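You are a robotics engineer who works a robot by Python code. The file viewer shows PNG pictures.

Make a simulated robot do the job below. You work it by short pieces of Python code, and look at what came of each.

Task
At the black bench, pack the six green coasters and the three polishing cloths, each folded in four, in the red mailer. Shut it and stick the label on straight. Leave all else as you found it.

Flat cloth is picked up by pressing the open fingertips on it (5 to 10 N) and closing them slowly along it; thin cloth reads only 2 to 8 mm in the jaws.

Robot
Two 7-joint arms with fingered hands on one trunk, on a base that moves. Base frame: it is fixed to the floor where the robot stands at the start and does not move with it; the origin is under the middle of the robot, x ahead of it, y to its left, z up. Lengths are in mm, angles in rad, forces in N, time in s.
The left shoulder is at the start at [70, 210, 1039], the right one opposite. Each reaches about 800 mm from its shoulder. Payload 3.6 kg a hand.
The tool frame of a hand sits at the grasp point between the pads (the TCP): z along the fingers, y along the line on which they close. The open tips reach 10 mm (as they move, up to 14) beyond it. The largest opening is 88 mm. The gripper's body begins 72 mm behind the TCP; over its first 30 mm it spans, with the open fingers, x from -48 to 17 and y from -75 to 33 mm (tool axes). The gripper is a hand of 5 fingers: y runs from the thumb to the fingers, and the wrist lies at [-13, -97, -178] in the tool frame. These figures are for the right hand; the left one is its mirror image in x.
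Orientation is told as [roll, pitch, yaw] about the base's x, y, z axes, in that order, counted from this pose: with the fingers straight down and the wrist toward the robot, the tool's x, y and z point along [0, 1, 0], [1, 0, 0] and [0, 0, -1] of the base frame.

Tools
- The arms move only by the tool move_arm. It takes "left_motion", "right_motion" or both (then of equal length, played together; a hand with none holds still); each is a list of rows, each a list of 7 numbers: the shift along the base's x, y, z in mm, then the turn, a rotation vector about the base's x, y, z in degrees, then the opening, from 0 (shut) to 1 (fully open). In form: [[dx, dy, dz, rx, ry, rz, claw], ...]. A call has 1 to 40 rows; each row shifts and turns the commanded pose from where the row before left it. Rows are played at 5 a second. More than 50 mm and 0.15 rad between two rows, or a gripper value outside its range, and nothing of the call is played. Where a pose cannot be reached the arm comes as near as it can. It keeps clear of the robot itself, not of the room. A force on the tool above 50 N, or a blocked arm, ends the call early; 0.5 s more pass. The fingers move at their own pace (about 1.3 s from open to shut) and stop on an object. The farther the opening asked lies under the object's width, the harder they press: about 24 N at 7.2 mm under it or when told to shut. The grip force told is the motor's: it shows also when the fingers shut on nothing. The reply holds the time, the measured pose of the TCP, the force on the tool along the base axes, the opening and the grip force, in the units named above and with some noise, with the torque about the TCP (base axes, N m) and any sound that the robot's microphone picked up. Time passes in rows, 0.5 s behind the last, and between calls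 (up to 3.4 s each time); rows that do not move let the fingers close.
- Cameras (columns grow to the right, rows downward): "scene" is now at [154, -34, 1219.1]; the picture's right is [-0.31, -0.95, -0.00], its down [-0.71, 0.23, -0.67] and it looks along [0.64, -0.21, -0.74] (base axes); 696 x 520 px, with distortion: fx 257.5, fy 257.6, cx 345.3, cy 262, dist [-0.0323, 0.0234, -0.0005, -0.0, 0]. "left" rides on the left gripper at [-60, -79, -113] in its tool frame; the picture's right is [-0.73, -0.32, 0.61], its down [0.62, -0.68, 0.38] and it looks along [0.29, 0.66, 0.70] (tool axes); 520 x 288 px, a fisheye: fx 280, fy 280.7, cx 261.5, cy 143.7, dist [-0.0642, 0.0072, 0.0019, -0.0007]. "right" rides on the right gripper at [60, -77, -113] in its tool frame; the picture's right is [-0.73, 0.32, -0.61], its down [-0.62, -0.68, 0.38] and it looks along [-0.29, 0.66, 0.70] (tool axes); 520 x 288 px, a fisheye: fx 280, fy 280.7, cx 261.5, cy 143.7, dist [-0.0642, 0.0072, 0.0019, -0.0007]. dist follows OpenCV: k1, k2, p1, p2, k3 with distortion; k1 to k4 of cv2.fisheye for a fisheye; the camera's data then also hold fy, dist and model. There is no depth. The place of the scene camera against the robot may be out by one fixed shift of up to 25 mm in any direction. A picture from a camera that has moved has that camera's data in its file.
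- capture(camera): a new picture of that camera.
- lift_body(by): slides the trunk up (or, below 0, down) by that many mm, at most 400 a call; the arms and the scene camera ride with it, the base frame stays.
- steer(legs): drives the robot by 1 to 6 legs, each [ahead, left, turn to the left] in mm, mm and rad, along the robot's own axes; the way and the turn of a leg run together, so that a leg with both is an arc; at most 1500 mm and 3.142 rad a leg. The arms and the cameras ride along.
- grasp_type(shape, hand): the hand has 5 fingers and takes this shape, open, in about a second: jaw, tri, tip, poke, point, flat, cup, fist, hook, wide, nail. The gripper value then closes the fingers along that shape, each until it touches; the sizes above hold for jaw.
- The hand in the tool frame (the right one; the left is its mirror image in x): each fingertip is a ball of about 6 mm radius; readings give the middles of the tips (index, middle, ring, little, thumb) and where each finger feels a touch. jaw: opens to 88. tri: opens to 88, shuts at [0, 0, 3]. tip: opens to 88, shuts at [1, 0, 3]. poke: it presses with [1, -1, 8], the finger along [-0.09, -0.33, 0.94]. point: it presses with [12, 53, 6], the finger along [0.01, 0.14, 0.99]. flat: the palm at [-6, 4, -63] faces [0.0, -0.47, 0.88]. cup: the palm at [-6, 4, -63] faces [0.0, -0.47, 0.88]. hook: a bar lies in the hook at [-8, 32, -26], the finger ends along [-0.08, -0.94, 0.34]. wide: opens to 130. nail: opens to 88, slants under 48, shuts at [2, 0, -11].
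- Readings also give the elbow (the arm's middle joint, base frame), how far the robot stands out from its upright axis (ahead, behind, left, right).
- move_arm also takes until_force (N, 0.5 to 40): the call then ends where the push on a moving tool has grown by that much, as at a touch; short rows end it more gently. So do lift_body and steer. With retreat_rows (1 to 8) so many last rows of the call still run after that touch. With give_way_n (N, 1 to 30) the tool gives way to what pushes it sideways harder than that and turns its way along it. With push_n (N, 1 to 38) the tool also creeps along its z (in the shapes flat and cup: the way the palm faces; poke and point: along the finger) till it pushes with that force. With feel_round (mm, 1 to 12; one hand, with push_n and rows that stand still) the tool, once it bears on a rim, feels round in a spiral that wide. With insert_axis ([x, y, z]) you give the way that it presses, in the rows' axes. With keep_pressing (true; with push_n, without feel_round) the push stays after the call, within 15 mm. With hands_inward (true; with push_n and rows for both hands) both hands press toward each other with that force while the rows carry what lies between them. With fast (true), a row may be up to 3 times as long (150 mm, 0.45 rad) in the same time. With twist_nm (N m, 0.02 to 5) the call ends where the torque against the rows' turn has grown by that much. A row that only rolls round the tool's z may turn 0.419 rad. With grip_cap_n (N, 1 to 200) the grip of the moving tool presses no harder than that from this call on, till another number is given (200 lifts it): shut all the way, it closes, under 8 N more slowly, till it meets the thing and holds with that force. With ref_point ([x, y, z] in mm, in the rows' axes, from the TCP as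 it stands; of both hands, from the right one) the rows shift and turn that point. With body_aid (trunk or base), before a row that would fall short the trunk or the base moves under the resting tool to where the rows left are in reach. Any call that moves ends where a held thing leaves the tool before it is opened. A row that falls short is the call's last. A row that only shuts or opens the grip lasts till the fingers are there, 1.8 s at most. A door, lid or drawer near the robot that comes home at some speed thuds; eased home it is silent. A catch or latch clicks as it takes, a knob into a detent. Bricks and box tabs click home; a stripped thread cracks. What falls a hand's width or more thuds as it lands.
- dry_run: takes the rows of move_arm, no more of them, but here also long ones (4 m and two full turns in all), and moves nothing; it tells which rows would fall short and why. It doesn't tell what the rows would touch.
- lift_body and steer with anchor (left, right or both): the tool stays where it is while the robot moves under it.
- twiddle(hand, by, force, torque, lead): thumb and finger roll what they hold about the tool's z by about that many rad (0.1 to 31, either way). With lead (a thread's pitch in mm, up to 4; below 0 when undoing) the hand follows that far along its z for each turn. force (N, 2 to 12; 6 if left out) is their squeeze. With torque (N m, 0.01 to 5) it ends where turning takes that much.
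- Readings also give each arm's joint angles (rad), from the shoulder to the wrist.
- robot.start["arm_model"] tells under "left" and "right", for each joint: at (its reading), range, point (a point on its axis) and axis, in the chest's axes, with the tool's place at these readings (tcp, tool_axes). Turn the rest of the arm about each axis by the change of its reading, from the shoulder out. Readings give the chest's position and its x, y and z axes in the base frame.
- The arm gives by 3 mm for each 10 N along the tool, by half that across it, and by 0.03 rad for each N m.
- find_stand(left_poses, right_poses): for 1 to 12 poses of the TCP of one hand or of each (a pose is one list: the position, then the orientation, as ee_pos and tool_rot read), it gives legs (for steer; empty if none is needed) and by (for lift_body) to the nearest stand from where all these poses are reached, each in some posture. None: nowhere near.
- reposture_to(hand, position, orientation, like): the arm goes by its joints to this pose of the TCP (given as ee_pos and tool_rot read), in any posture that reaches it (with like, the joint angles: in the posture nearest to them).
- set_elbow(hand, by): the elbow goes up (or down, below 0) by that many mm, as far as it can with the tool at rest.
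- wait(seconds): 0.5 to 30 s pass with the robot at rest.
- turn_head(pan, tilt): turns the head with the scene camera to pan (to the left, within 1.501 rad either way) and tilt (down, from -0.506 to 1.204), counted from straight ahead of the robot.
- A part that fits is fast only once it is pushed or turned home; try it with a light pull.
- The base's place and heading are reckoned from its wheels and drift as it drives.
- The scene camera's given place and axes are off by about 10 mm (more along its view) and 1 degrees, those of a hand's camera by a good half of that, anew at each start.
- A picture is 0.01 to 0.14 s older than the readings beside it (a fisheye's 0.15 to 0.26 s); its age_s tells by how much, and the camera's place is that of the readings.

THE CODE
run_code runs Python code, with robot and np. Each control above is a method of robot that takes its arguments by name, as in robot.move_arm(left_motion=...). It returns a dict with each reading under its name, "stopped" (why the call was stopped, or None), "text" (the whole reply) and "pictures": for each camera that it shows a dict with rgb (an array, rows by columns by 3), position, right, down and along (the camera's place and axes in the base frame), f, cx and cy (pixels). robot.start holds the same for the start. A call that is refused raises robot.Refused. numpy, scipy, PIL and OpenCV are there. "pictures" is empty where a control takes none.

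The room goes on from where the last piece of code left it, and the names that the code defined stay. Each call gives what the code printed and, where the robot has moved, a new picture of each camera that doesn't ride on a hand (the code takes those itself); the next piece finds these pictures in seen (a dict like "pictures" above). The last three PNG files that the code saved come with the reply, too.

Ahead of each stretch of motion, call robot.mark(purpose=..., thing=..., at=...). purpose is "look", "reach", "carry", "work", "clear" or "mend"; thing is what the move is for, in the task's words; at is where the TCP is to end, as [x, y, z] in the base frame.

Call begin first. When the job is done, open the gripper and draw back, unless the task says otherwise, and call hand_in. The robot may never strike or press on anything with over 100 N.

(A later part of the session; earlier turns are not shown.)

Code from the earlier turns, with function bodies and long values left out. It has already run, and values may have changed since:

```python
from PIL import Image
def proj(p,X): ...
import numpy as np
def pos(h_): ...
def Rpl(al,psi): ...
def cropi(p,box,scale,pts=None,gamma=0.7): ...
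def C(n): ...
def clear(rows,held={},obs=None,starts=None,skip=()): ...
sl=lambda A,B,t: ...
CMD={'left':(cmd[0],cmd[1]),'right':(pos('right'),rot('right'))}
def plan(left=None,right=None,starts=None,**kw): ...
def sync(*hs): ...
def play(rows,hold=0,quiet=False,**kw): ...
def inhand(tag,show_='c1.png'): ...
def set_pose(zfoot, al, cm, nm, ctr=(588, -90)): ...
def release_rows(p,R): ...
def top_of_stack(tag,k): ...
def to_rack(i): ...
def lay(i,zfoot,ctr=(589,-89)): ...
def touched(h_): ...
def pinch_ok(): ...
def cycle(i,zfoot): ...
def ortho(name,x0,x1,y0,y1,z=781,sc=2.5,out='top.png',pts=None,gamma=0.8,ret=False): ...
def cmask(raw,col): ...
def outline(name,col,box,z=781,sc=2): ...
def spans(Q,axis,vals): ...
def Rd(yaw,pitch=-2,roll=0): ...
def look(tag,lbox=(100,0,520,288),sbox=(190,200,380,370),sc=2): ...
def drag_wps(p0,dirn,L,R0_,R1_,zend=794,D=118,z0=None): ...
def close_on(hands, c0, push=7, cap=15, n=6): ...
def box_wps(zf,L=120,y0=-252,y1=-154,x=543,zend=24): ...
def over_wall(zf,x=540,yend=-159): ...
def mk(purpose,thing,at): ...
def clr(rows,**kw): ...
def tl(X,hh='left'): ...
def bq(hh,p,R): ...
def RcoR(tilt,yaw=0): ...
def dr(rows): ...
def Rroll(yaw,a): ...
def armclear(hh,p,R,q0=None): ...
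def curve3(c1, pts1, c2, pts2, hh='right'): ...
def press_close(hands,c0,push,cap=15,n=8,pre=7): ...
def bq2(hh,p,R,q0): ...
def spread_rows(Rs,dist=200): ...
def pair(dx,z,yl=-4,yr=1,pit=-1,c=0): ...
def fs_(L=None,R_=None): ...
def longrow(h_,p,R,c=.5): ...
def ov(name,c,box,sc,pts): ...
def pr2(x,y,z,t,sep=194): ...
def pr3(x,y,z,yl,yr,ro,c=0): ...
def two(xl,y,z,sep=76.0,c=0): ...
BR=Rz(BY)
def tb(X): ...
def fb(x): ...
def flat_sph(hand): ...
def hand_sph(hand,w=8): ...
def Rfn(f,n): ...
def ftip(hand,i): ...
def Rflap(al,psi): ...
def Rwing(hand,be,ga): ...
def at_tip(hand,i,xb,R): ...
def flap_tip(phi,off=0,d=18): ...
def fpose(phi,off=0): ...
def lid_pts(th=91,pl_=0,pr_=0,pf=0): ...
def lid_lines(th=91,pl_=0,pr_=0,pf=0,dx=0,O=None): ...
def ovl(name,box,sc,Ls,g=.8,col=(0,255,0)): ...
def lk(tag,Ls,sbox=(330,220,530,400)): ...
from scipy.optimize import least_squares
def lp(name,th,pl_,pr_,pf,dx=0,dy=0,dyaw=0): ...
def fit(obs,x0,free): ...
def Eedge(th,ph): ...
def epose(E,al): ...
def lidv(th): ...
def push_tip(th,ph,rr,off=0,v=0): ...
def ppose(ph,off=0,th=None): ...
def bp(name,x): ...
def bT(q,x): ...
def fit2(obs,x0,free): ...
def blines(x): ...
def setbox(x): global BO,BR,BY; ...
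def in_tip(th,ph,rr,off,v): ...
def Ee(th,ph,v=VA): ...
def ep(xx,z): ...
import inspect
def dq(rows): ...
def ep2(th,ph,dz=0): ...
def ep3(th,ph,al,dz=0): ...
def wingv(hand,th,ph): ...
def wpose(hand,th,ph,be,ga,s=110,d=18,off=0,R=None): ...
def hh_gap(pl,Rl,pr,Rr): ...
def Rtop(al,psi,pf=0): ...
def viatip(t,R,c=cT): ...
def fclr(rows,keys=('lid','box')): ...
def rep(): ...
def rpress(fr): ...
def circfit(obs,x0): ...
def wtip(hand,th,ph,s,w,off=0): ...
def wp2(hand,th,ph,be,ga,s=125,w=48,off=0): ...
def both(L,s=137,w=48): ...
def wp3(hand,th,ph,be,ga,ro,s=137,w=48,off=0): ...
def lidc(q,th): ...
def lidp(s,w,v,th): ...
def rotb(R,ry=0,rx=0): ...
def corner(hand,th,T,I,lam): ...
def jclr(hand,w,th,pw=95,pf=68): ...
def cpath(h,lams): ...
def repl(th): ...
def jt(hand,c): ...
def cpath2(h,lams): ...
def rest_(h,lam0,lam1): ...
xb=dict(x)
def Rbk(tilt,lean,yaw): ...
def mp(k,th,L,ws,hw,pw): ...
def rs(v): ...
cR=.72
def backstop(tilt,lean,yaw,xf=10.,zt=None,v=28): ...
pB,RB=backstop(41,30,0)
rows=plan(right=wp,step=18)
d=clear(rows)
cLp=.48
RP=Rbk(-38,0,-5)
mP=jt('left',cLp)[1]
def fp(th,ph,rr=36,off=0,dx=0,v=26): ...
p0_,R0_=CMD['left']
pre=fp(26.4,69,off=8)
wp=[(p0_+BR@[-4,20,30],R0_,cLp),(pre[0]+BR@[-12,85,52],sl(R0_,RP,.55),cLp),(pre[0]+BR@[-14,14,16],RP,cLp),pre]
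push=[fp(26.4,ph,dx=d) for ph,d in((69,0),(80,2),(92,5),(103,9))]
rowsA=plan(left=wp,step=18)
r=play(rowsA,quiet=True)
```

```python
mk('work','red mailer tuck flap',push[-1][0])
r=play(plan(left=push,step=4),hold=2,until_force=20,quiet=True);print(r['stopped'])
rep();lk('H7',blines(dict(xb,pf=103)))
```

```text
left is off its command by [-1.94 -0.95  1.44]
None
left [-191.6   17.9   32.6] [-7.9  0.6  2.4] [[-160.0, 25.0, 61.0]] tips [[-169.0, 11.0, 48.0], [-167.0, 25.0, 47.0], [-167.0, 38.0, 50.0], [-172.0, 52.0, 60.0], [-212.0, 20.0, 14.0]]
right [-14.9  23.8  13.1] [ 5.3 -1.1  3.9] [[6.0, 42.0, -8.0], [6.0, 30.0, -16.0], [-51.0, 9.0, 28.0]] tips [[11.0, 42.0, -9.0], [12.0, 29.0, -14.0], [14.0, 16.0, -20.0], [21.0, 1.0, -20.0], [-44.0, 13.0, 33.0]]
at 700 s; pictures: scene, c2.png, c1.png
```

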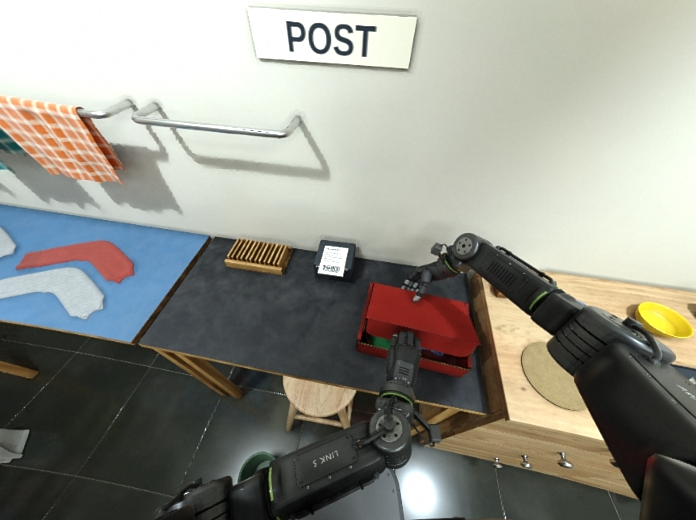

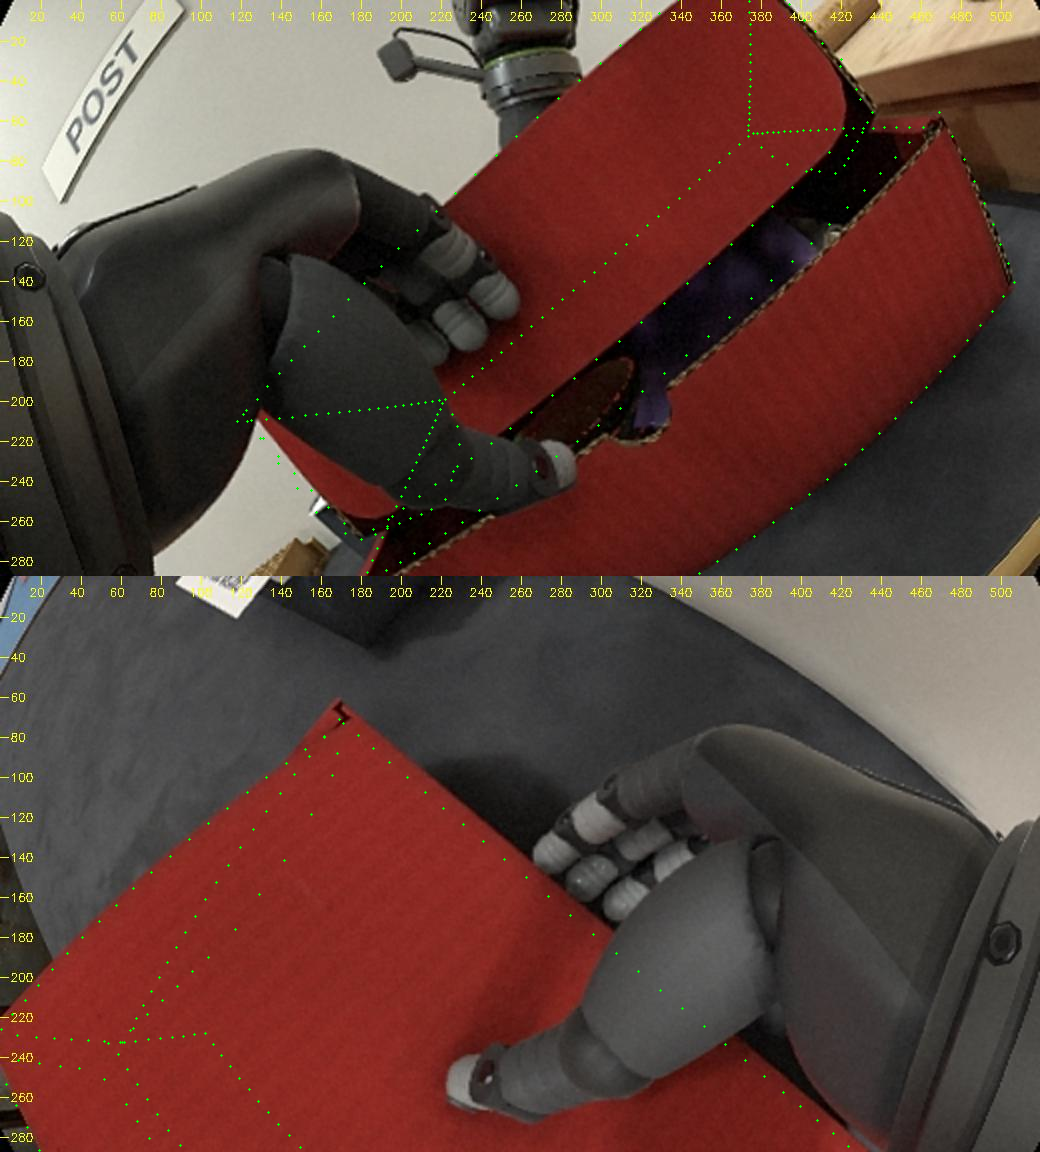

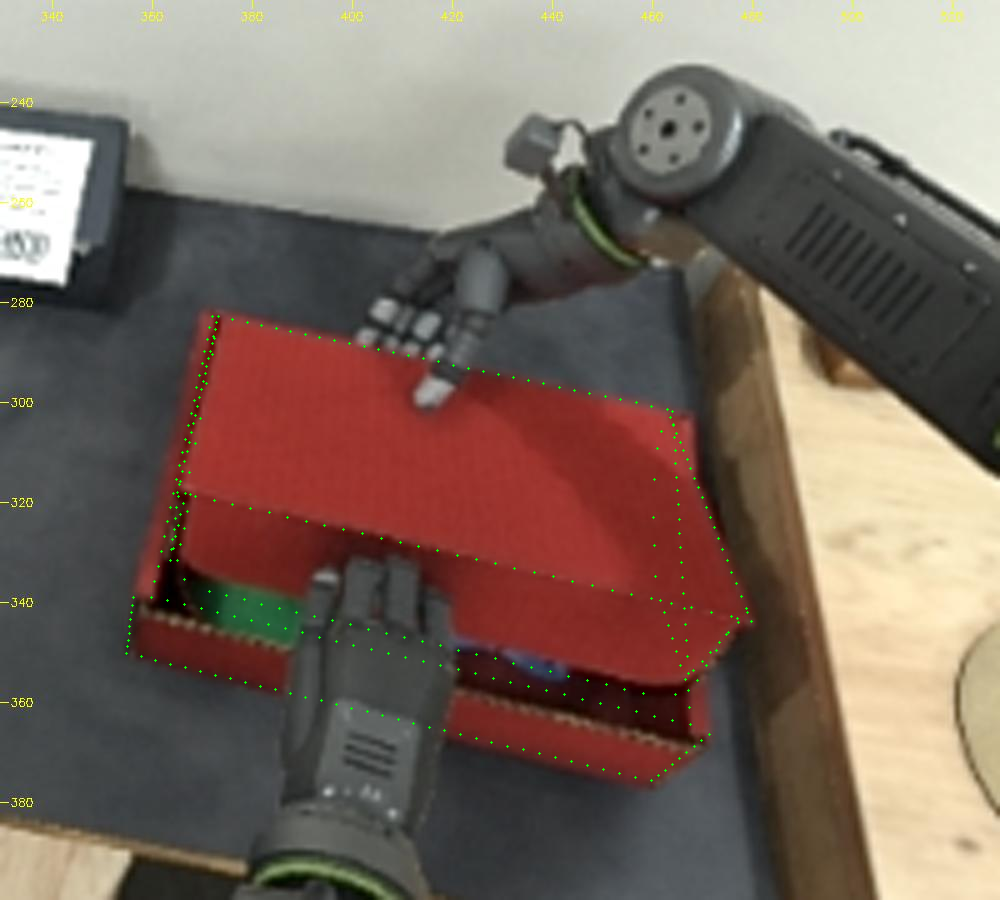

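```python
mR=jt('right',cR)[1];pR0,RR0=CMD['right'];mw=pR0+RR0@mR
def rfollow(dth,dx=0): R=rotb(RR0,-dth);return (mw+BR@[dx,0,0]-R@mR,R,cR)
Ls=[fp(th,ph,dx=9) for th,ph in((22.5,102),(19,101),(15.2,100))]
Rs=[rfollow(d) for d in(3.6,7,10.5)]
print([lidc(tb(w[0]+w[1]@jt('right',cR)[2]),th).round(1) for w,th in zip(Rs,(22.5,19,15.2))],lidc(tb(pR0+RR0@jt('right',cR)[2]),26.4))
rows=plan(left=Ls,right=Rs,step=4,rstep=1.5)
if dr(rows):
    mk('work','red mailer lid',Ls[-1][0])
    r=play(rows,hold=1,until_force=14,quiet=True);print(r['stopped'])
rep();lk('H8',blines(dict(xb,th=15.2,pf=103)))
```

```text
[array([56.3, -7.4, 11.5]), array([56.9, -6.6, 11.5]), array([57.7, -6. , 11.5])] [55.62 -8.07 11.49]
11 every row is in reach
   right is off its command by [ 1.79 -0.25  2.52]
None
left [-199.    17.7   -2.3] [-7.9  1.3  0.9] [[-166.0, 24.0, 27.0]] tips [[-177.0, 11.0, 13.0], [-177.0, 25.0, 11.0], [-175.0, 38.0, 16.0], [-179.0, 51.0, 25.0], [-219.0, 20.0, -21.0]]
right [-19.5  23.4   8.5] [ 4.1 -0.9  4.7] [[7.0, 40.0, -8.0], [7.0, 29.0, -15.0], [6.0, 15.0, -18.0], [-58.0, 11.0, 17.0]] tips [[11.0, 42.0, -9.0], [12.0, 29.0, -14.0], [12.0, 14.0, -18.0], [18.0, -1.0, -17.0], [-52.0, 13.0, 22.0]]
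at 703 s; pictures: scene, c2.png, c1.png
```

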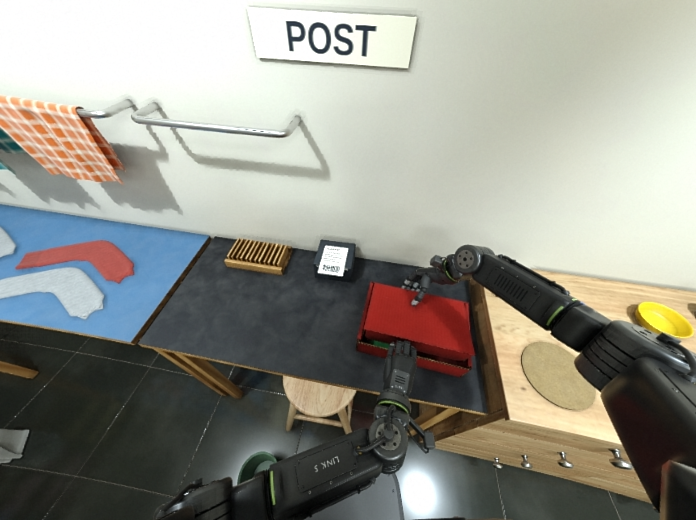

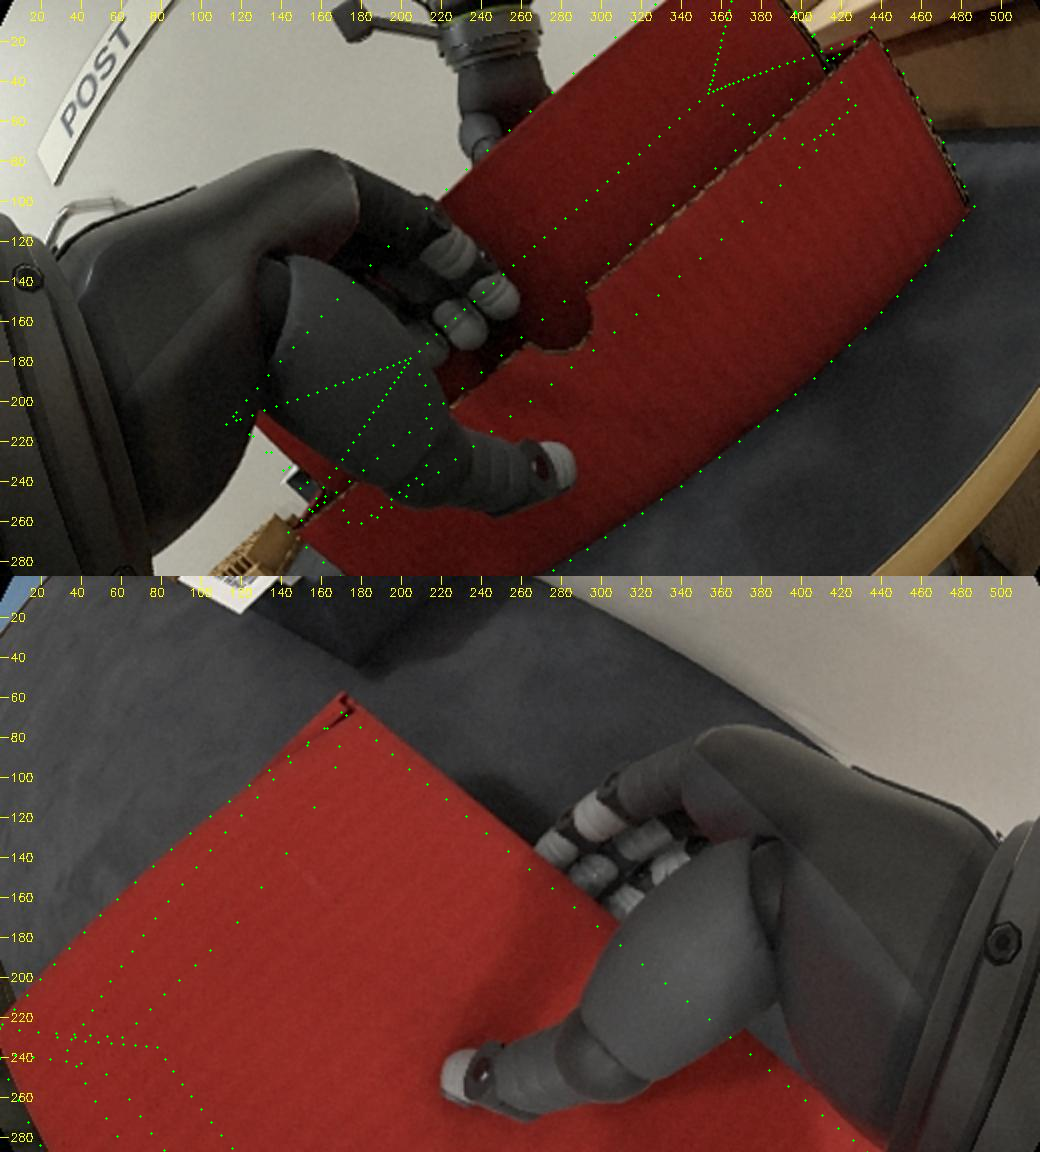

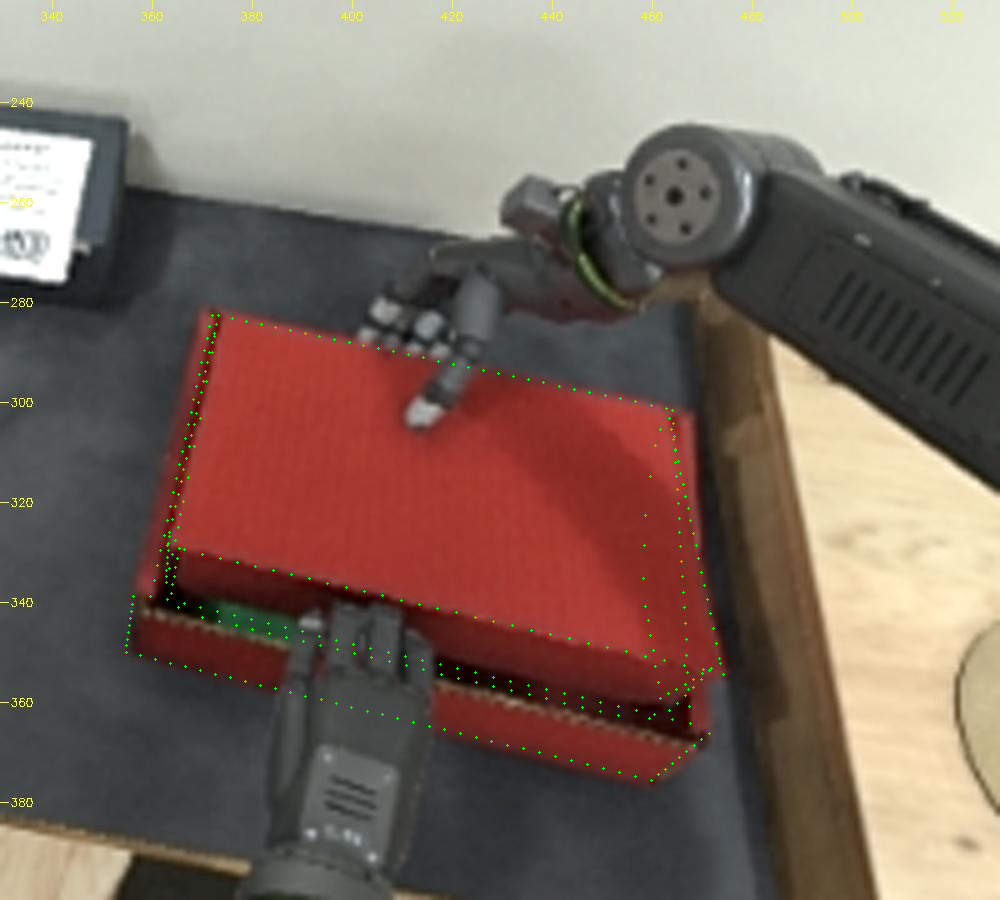

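```python
def tp(x_,z_,v=26,R=None,c=None): R=RP if R is None else R;return (fb([x_,v,z_])-R@mP,R,cLp if c is None else c)
mk('reach','red mailer lid',tp(-155,54)[0])
r=play(plan(left=[tp(-191,18),tp(-189,52),tp(-172,62),tp(-155,55)],step=9),quiet=True);print(r['stopped']);rep()
mk('work','red mailer lid',tp(-161,6)[0])
r=play(plan(left=[tp(-158,38),tp(-160,22),tp(-161,10),tp(-161,-2)],step=4,ease=False),until_force=13,quiet=True);print(r['stopped'],[l for l in r['text'].split('\n') if 'sound' in l or 'heard' in l or 'click' in l])
rep();lk('H9',blines(dict(xb,th=0,pf=90,pl_=90,pr_=90)))
```

```text
None
left [-178.4   17.8   39.7] [ 0.  -0.1  0.3] [[-146.0, 24.0, 68.0]] tips [[-156.0, 11.0, 55.0], [-154.0, 24.0, 54.0], [-154.0, 38.0, 57.0], [-158.0, 52.0, 67.0], [-199.0, 20.0, 21.0]]
right [-19.   23.6   7.8] [ 3.5 -0.   4.6] [[6.0, 42.0, -7.0], [7.0, 29.0, -16.0], [-58.0, 11.0, 18.0]] tips [[10.0, 41.0, -8.0], [12.0, 29.0, -15.0], [12.0, 14.0, -19.0], [17.0, -0.0, -17.0], [-52.0, 13.0, 24.0]]
stopped in row 7 (right hand): the held thing left the tool; the commanded pose is now the measured one []
left [-182.1   18.2   22.5] [ 0.2 -0.4 -0.5] [[-149.0, 24.0, 51.0]] tips [[-160.0, 11.0, 36.0], [-160.0, 25.0, 37.0], [-158.0, 39.0, 40.0], [-162.0, 52.0, 49.0], [-203.0, 20.0, 4.0]]
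right [-19.4  23.9   6. ] [1.  0.5 0.1] [[6.0, 42.0, -10.0]] tips [[10.0, 42.0, -10.0], [12.0, 29.0, -16.0], [15.0, 17.0, -21.0], [20.0, 1.0, -19.0], [-52.0, 12.0, 21.0]]
at 707 s; pictures: scene, c2.png, c1.png
```

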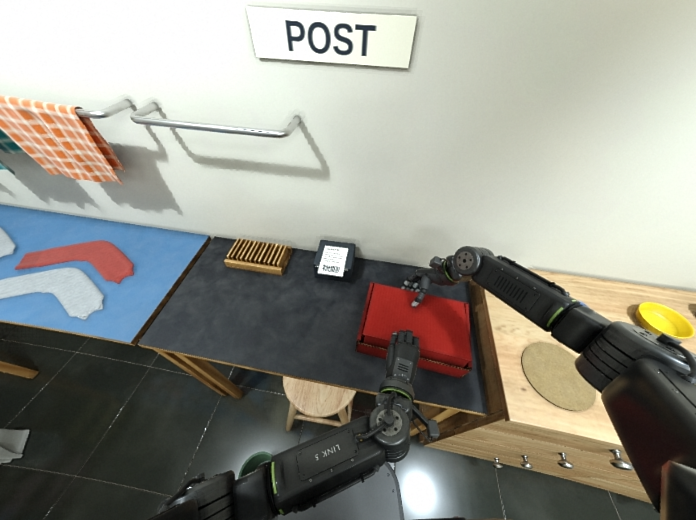

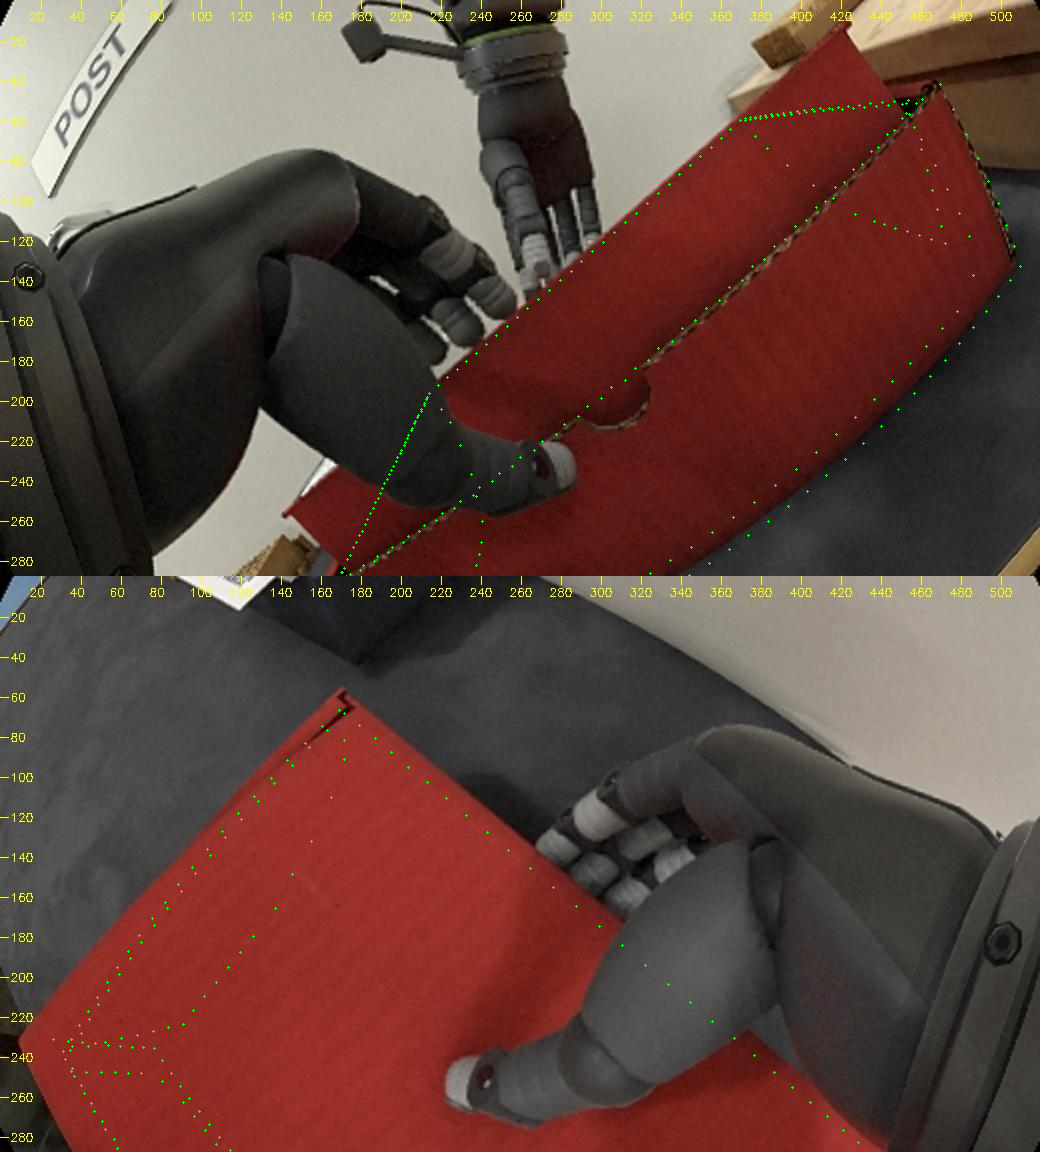

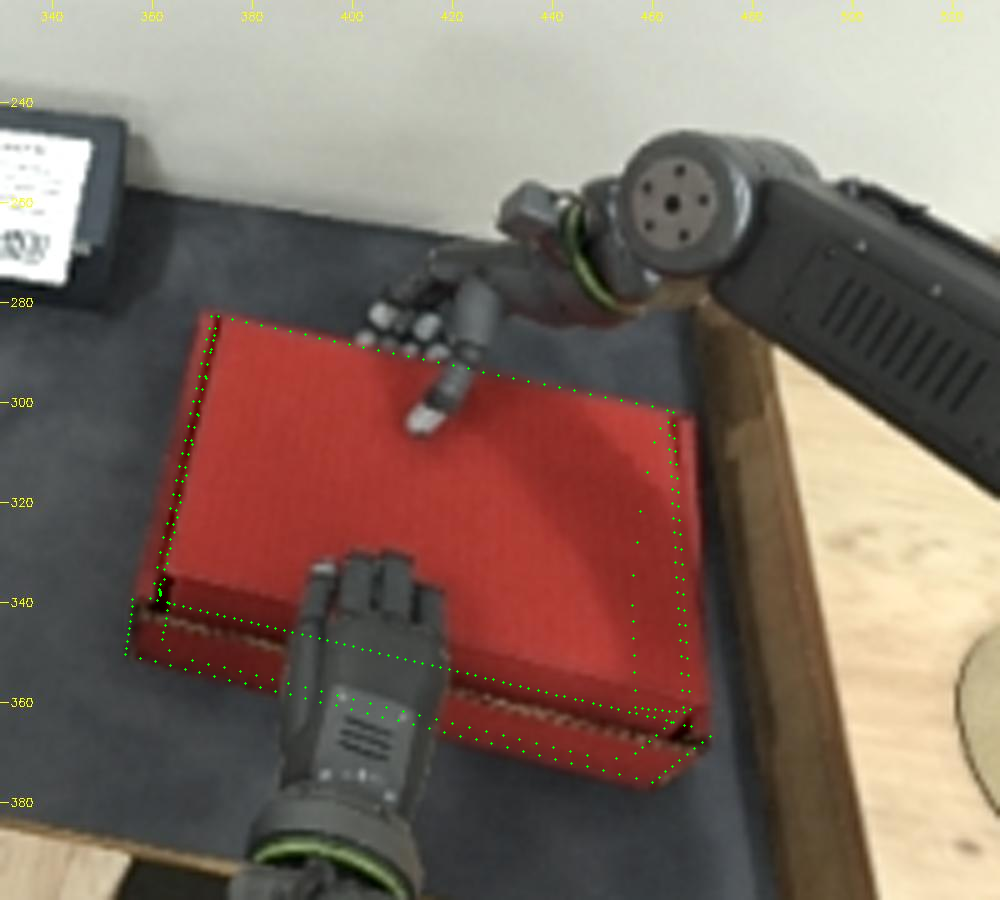

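```python
sync('right')
mk('work','red mailer lid',tp(-161,6)[0])
r=play(plan(left=[tp(-160,22),tp(-161,10),tp(-161,-4)],step=4,ease=False),until_force=13,quiet=True);print(r['stopped'],[l for l in r['text'].split('\n') if 'sound' in l or 'heard' in l or 'click' in l])
rep();lk('H10',blines(dict(xb,th=0,pf=90,pl_=90,pr_=90)))
```

```text
left is off its command by [-0.72 -0.11  4.27]
None []
left [-185.4   18.9  -14.3] [-0.8 -0.5  7.7] [[-162.0, 12.0, -4.0], [-157.0, 28.0, -4.0]] tips [[-163.0, 11.0, 1.0], [-160.0, 26.0, 1.0], [-161.0, 39.0, 4.0], [-165.0, 53.0, 13.0], [-206.0, 21.0, -33.0]]
right [-19.8  23.8   6.6] [ 2.5  0.3 -0.2] [[7.0, 41.0, -9.0]] tips [[10.0, 42.0, -9.0], [12.0, 29.0, -16.0], [14.0, 17.0, -21.0], [20.0, 1.0, -19.0], [-53.0, 12.0, 21.0]]
at 710 s; pictures: scene, c2.png, c1.png
```

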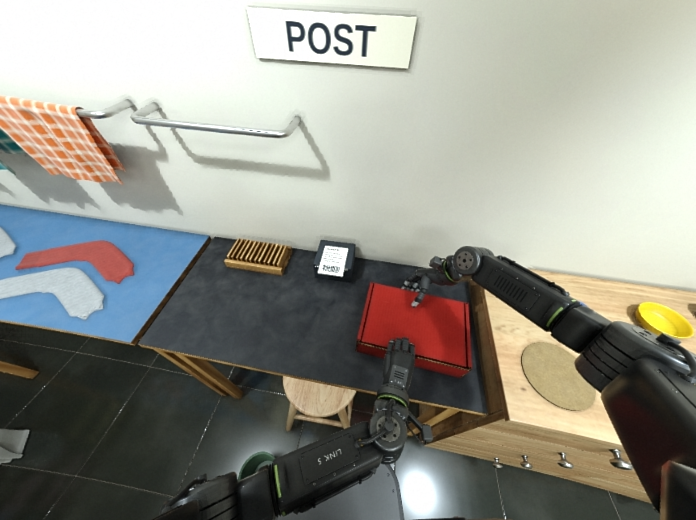

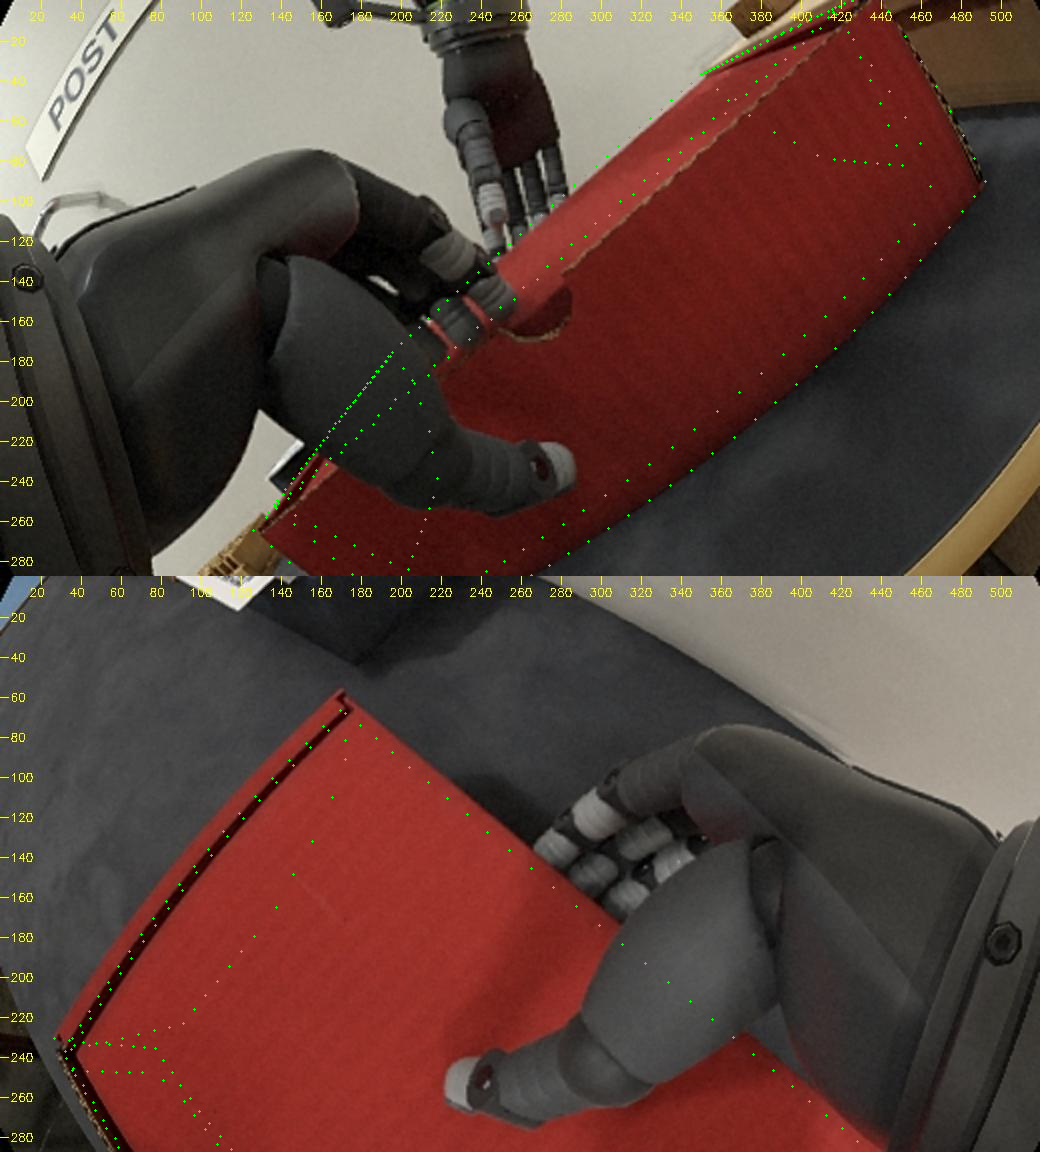

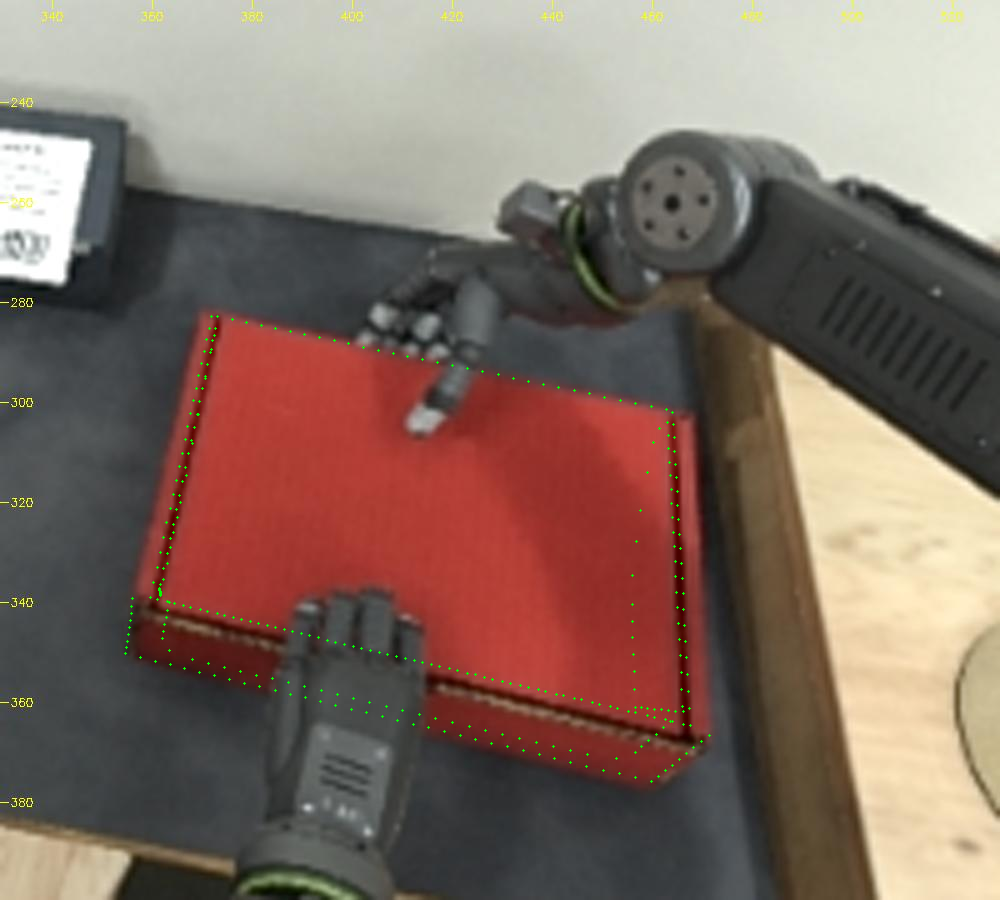

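```python
mk('work','red mailer',pos('right')+BR@[-24,0,0])
r=play(plan(left=[tp(-166,18,v=28)],step=7),quiet=True)
pR1,RR1=CMD['right']
r=play(plan(right=[(pR1+BR@[-34,0,0],RR1,cR)],step=3,ease=False),until_force=8,quiet=True);print(r['stopped'])
rep();dxm=tb(pos('right'))[0]-tb(pR1)[0];print(dxm)
lk('I1',blines(dict(xb,th=0,pf=90,pl_=90,pr_=90,dx=dxm+2)))
```

```text
right is off its command by [ 2.5  -0.56  1.2 ]
None
left [-191.4   20.5    5.3] [-4.9 -0.3  1. ] [[-209.0, 23.0, -15.0]] tips [[-170.0, 14.0, 20.0], [-167.0, 28.0, 20.0], [-167.0, 41.0, 23.0], [-171.0, 54.0, 32.0], [-213.0, 23.0, -15.0]]
right [-50.9  23.6   7.2] [8.4 0.9 0.6] [[-22.0, 42.0, -9.0], [-23.0, 29.0, -17.0]] tips [[-19.0, 42.0, -10.0], [-19.0, 30.0, -15.0], [-17.0, 17.0, -20.0], [-11.0, 0.0, -18.0], [-84.0, 12.0, 22.0]]
-31.451804987707934
at 714 s; pictures: scene, c2.png, c1.png
```

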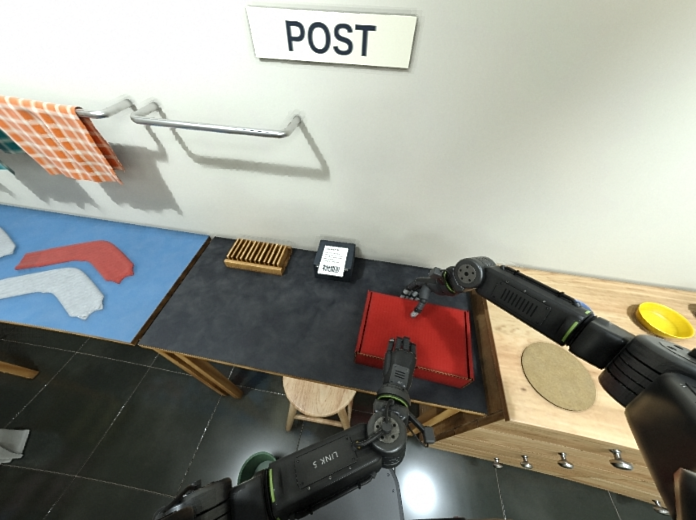

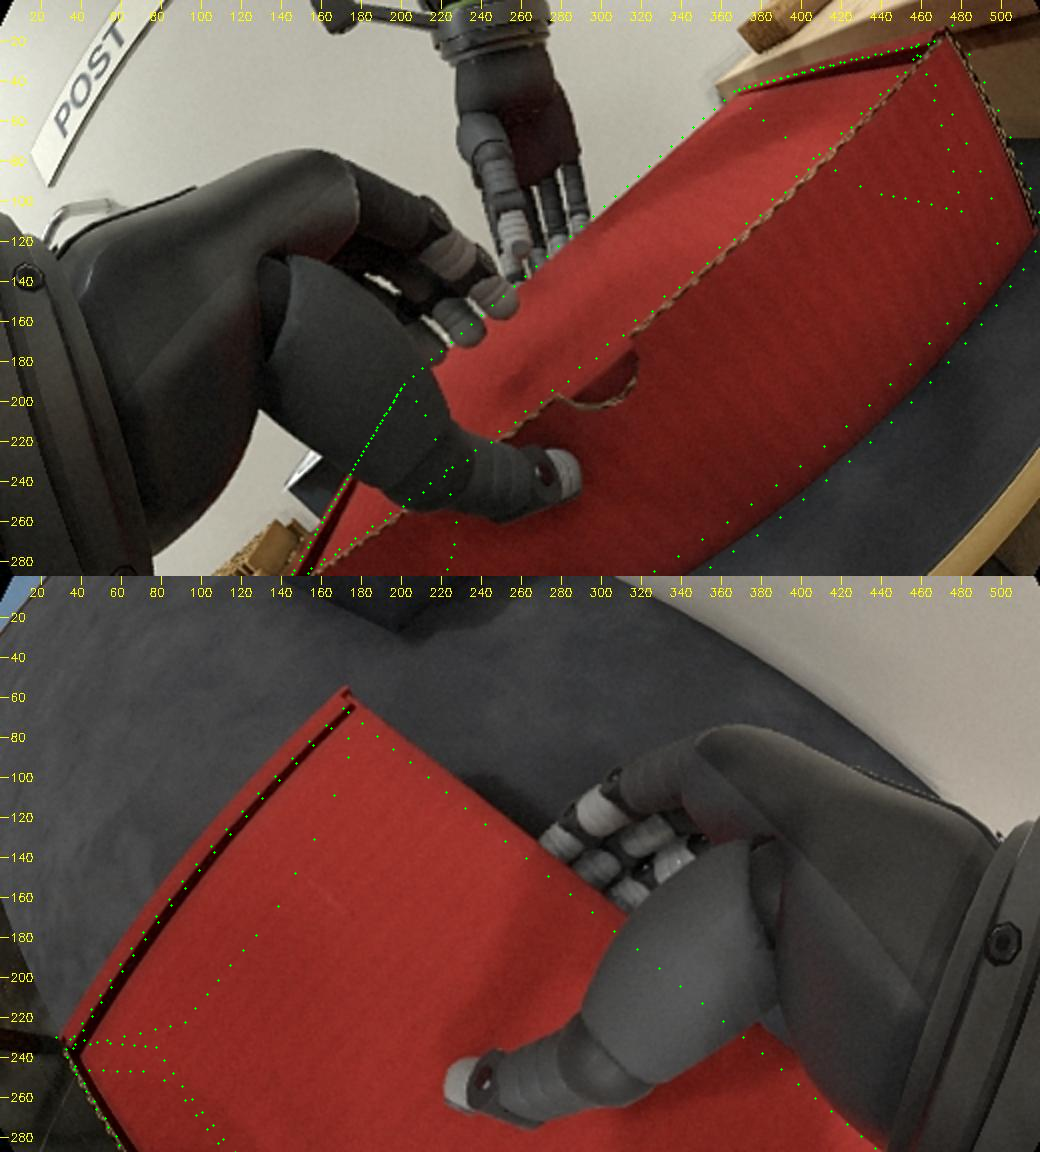

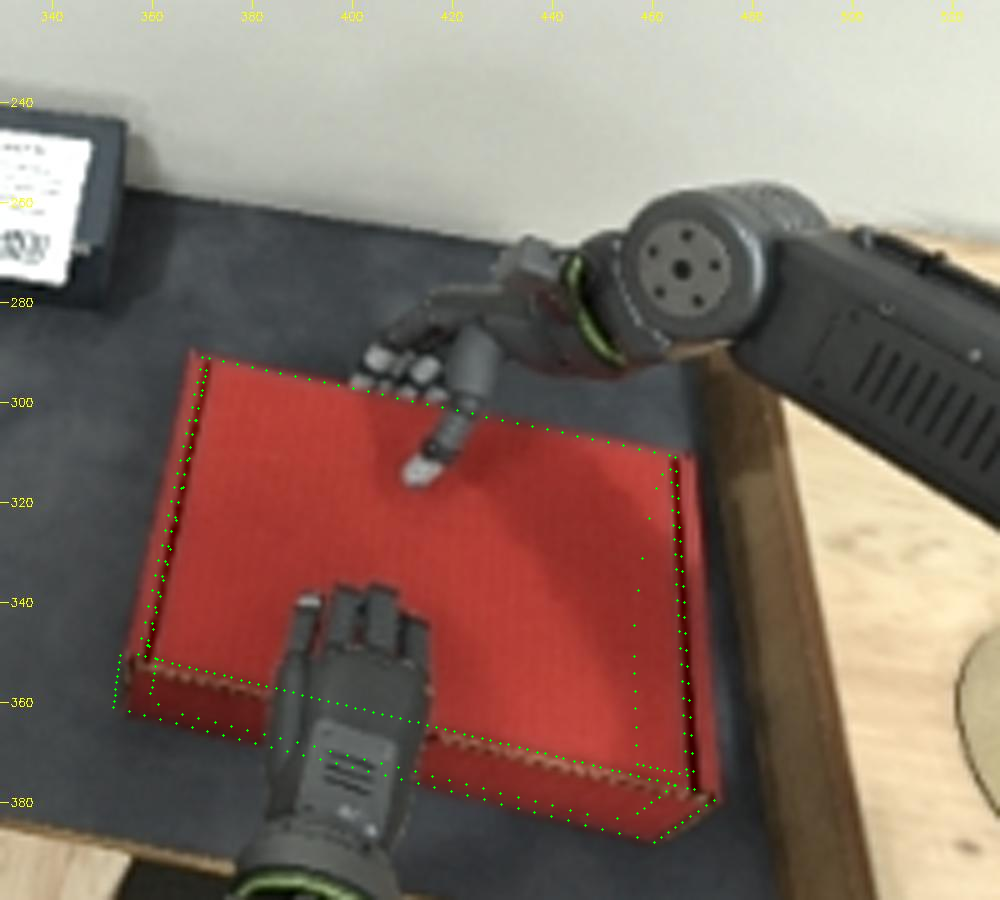

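```python
Image.fromarray(np.hstack([cropi('lF7',(20,0,160,110),5,None,.6),cropi('lF8',(40,0,180,110),5,None,.6)])).save('c1.png')
Image.fromarray(np.hstack([cropi('rG2',(20,0,120,100),5,None,.6),cropi('rG1',(80,0,180,100),5,None,.6),cropi('sI1',(305,230,367.5,292.5),8,None,.6)[:500]])).save('c2.png')
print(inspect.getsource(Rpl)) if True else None
```

```text
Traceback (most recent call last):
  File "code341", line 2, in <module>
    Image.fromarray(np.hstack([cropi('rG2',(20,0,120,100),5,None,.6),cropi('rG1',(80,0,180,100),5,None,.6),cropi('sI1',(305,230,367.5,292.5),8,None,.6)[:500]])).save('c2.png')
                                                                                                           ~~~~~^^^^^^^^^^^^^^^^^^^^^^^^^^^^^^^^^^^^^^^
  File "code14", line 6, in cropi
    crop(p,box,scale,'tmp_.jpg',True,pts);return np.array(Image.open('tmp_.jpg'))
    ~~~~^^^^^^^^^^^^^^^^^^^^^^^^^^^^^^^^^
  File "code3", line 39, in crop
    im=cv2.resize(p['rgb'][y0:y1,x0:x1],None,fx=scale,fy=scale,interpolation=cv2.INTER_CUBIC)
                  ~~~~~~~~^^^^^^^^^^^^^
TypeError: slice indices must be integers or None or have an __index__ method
at 714 s; pictures: c1.png
```

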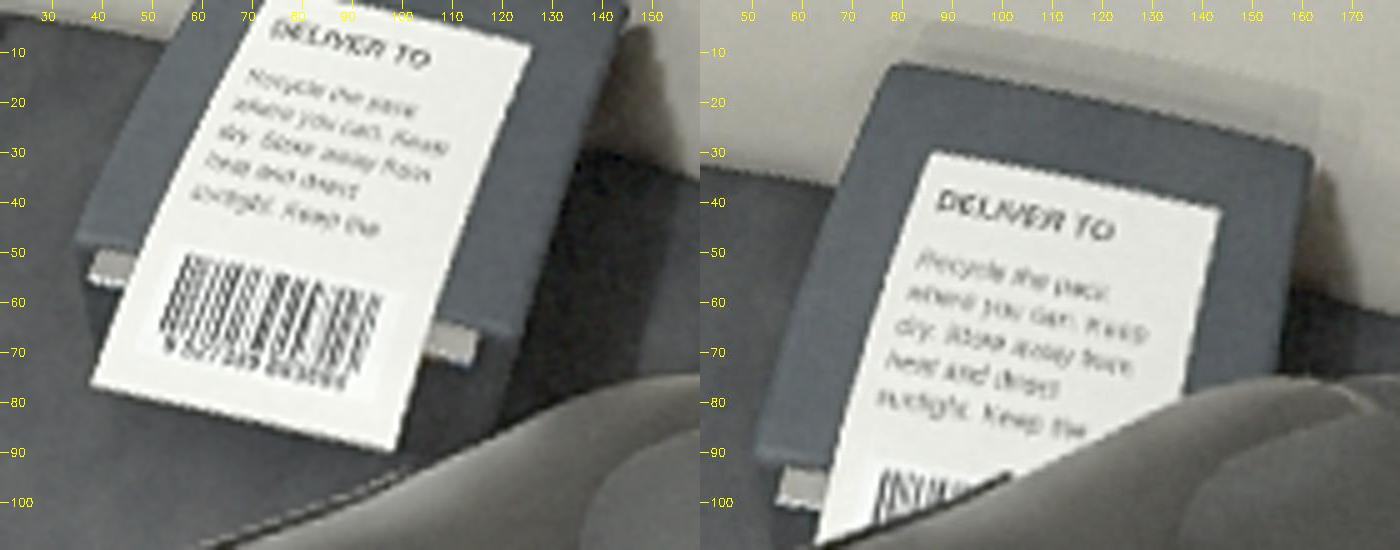

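```python
Image.fromarray(np.hstack([cropi('rG2',(20,0,120,100),5,None,.6),cropi('rG1',(80,0,180,100),5,None,.6),cropi('sI1',(305,230,365,293),8,None,.6)[:500]])).save('c2.png')
Image.fromarray(np.hstack([cropi('lF9',(30,0,170,70),5,None,.6),cropi('rF4',(85,0,155,70),5,None,.6),cropi('rE9',(110,0,180,70),5,None,.6)])).save('c1.png')
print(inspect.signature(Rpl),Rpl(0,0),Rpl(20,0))
```

```text
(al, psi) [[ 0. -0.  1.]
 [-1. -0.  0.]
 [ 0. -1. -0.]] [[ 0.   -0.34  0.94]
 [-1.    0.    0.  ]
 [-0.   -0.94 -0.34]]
at 714 s; pictures: c2.png, c1.png
```

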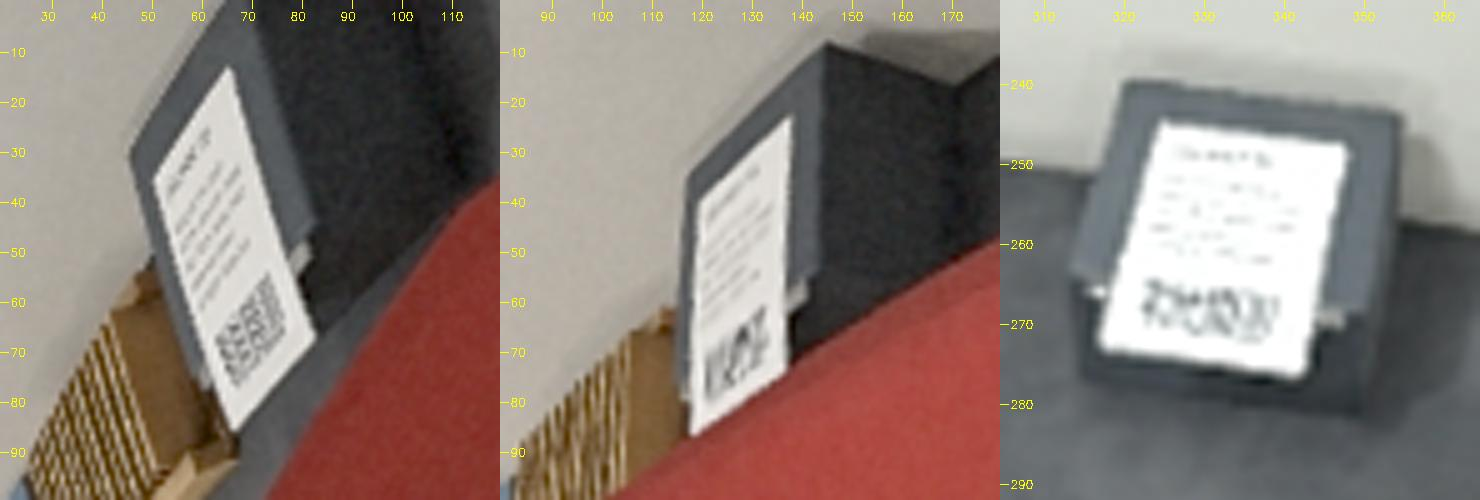

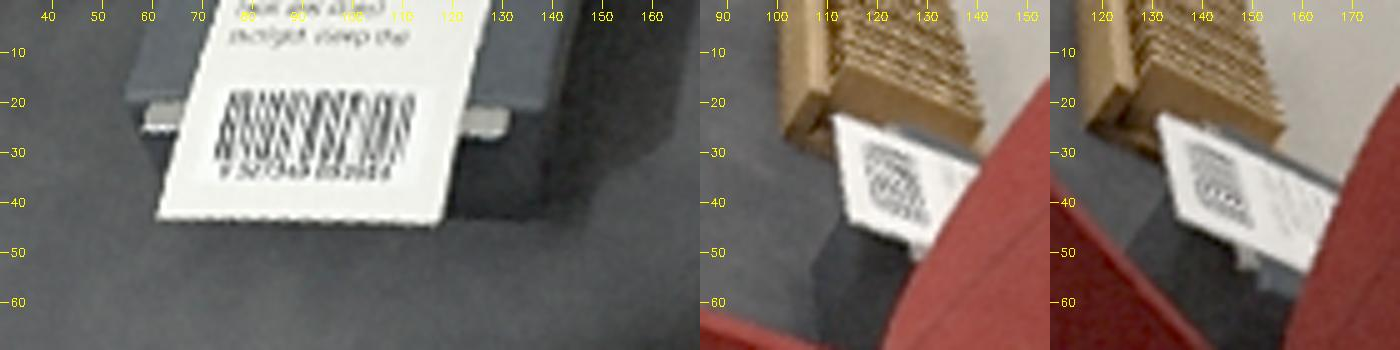

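```python
LO_={'NL':[('lF7',(37.6,76.6)),('lF9',(61,43.2)),('rG2',(66.5,86.3)),('rG1',(118,87)),('rF4',(111.3,22.3)),('rE9',(131.3,22)),('sI1',(316.7,273))],
'NR':[('lF7',(98.6,90)),('lF9',(117.6,44.8)),('rG2',(83,67.2)),('rF4',(114.3,42.3)),('rE9',(135.2,43)),('sI1',(342.5,277))],
'FL':[('lF8',(86,30)),('rG2',(50.2,36)),('rG1',(119.5,39)),('sI1',(324.3,244.6))],
'FR':[('lF8',(143.8,41.8)),('lF7',(126,9)),('rG2',(65.6,12.6)),('rG1',(137.8,22.6)),('sI1',(348,247.6))],
'barR':[('lF7',(114.5,69.5)),('lF9',(131,24)),('rG2',(81.5,50)),('rG1',(140.5,57.5)),('sI1',(347.5,269.3))],
'barL':[('lF7',(37.8,53)),('lF9',(58.5,23)),('lF8',(55.5,96.5)),('sI1',(315,265.7))],
'dNR':[('lF7',(123,67)),('lF9',(138.5,20.5)),('rG2',(83,44)),('rG1',(143.3,53.5)),('sI1',(350.3,268.5))],
'dNL':[('lF7',(34.5,48)),('lF9',(55,20)),('lF8',(50.5,91)),('sI1',(313,263.7))]}
LP={}
for k,ob in LO_.items():
    v=least_squares(lambda v:np.concatenate([np.ravel(proj(C(n),v))[:2]-np.array(uv) for n,uv in ob]),[720,80,855],loss='soft_l1');LP[k]=v.x;print(k,v.x.round(1),v.fun.round(0))
for a,b in(('NL','NR'),('FL','FR'),('NL','FL'),('NR','FR'),('barL','barR'),('dNL','dNR')):
    d=LP[b]-LP[a];print(a,b,np.linalg.norm(d).round(1),np.degrees(np.arctan2(d[1],d[0])).round(1))
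```

```text
NL [707.  127.6 853.2] [-0.  0. -0. -0.  0. -2.  1. -0. -1. -0. -0. -2.  1. -1.]
NR [703.8  50.7 854.4] [-0.  0. -0. -0.  0. -1. -2.  0.  0. -3.  0. -1.]
FL [818.4 124.  857.2] [-1.  0. -0. -1. -1. -0.  1.  1.]
FR [816.   48.2 856.8] [-0.  1. -0. -0. -0. -1. -1. -1.  0.  1.]
barR [730.5  38.4 855. ] [-0.  0. -0.  0. -1. -1. -0. -1.  1.  0.]
barL [738.  140.5 846.6] [ 0.  0.  0. -0. -0. -0.  1. -0.]
dNR [735.9  29.6 854.5] [-0.  0. -0.  1. -0. -1. -0. -1.  1. -0.]
dNL [743.6 148.  846.2] [-0.  0. -0. -1. -0. -0.  1.  0.]
NL NR 77.0 -92.4
FL FR 75.9 -91.8
NL FL 111.5 -1.8
NR FR 112.2 -1.3
barL barR 102.7 -94.2
dNL dNR 119.0 -93.7
at 714 s; pictures: none, as the robot has not moved
```

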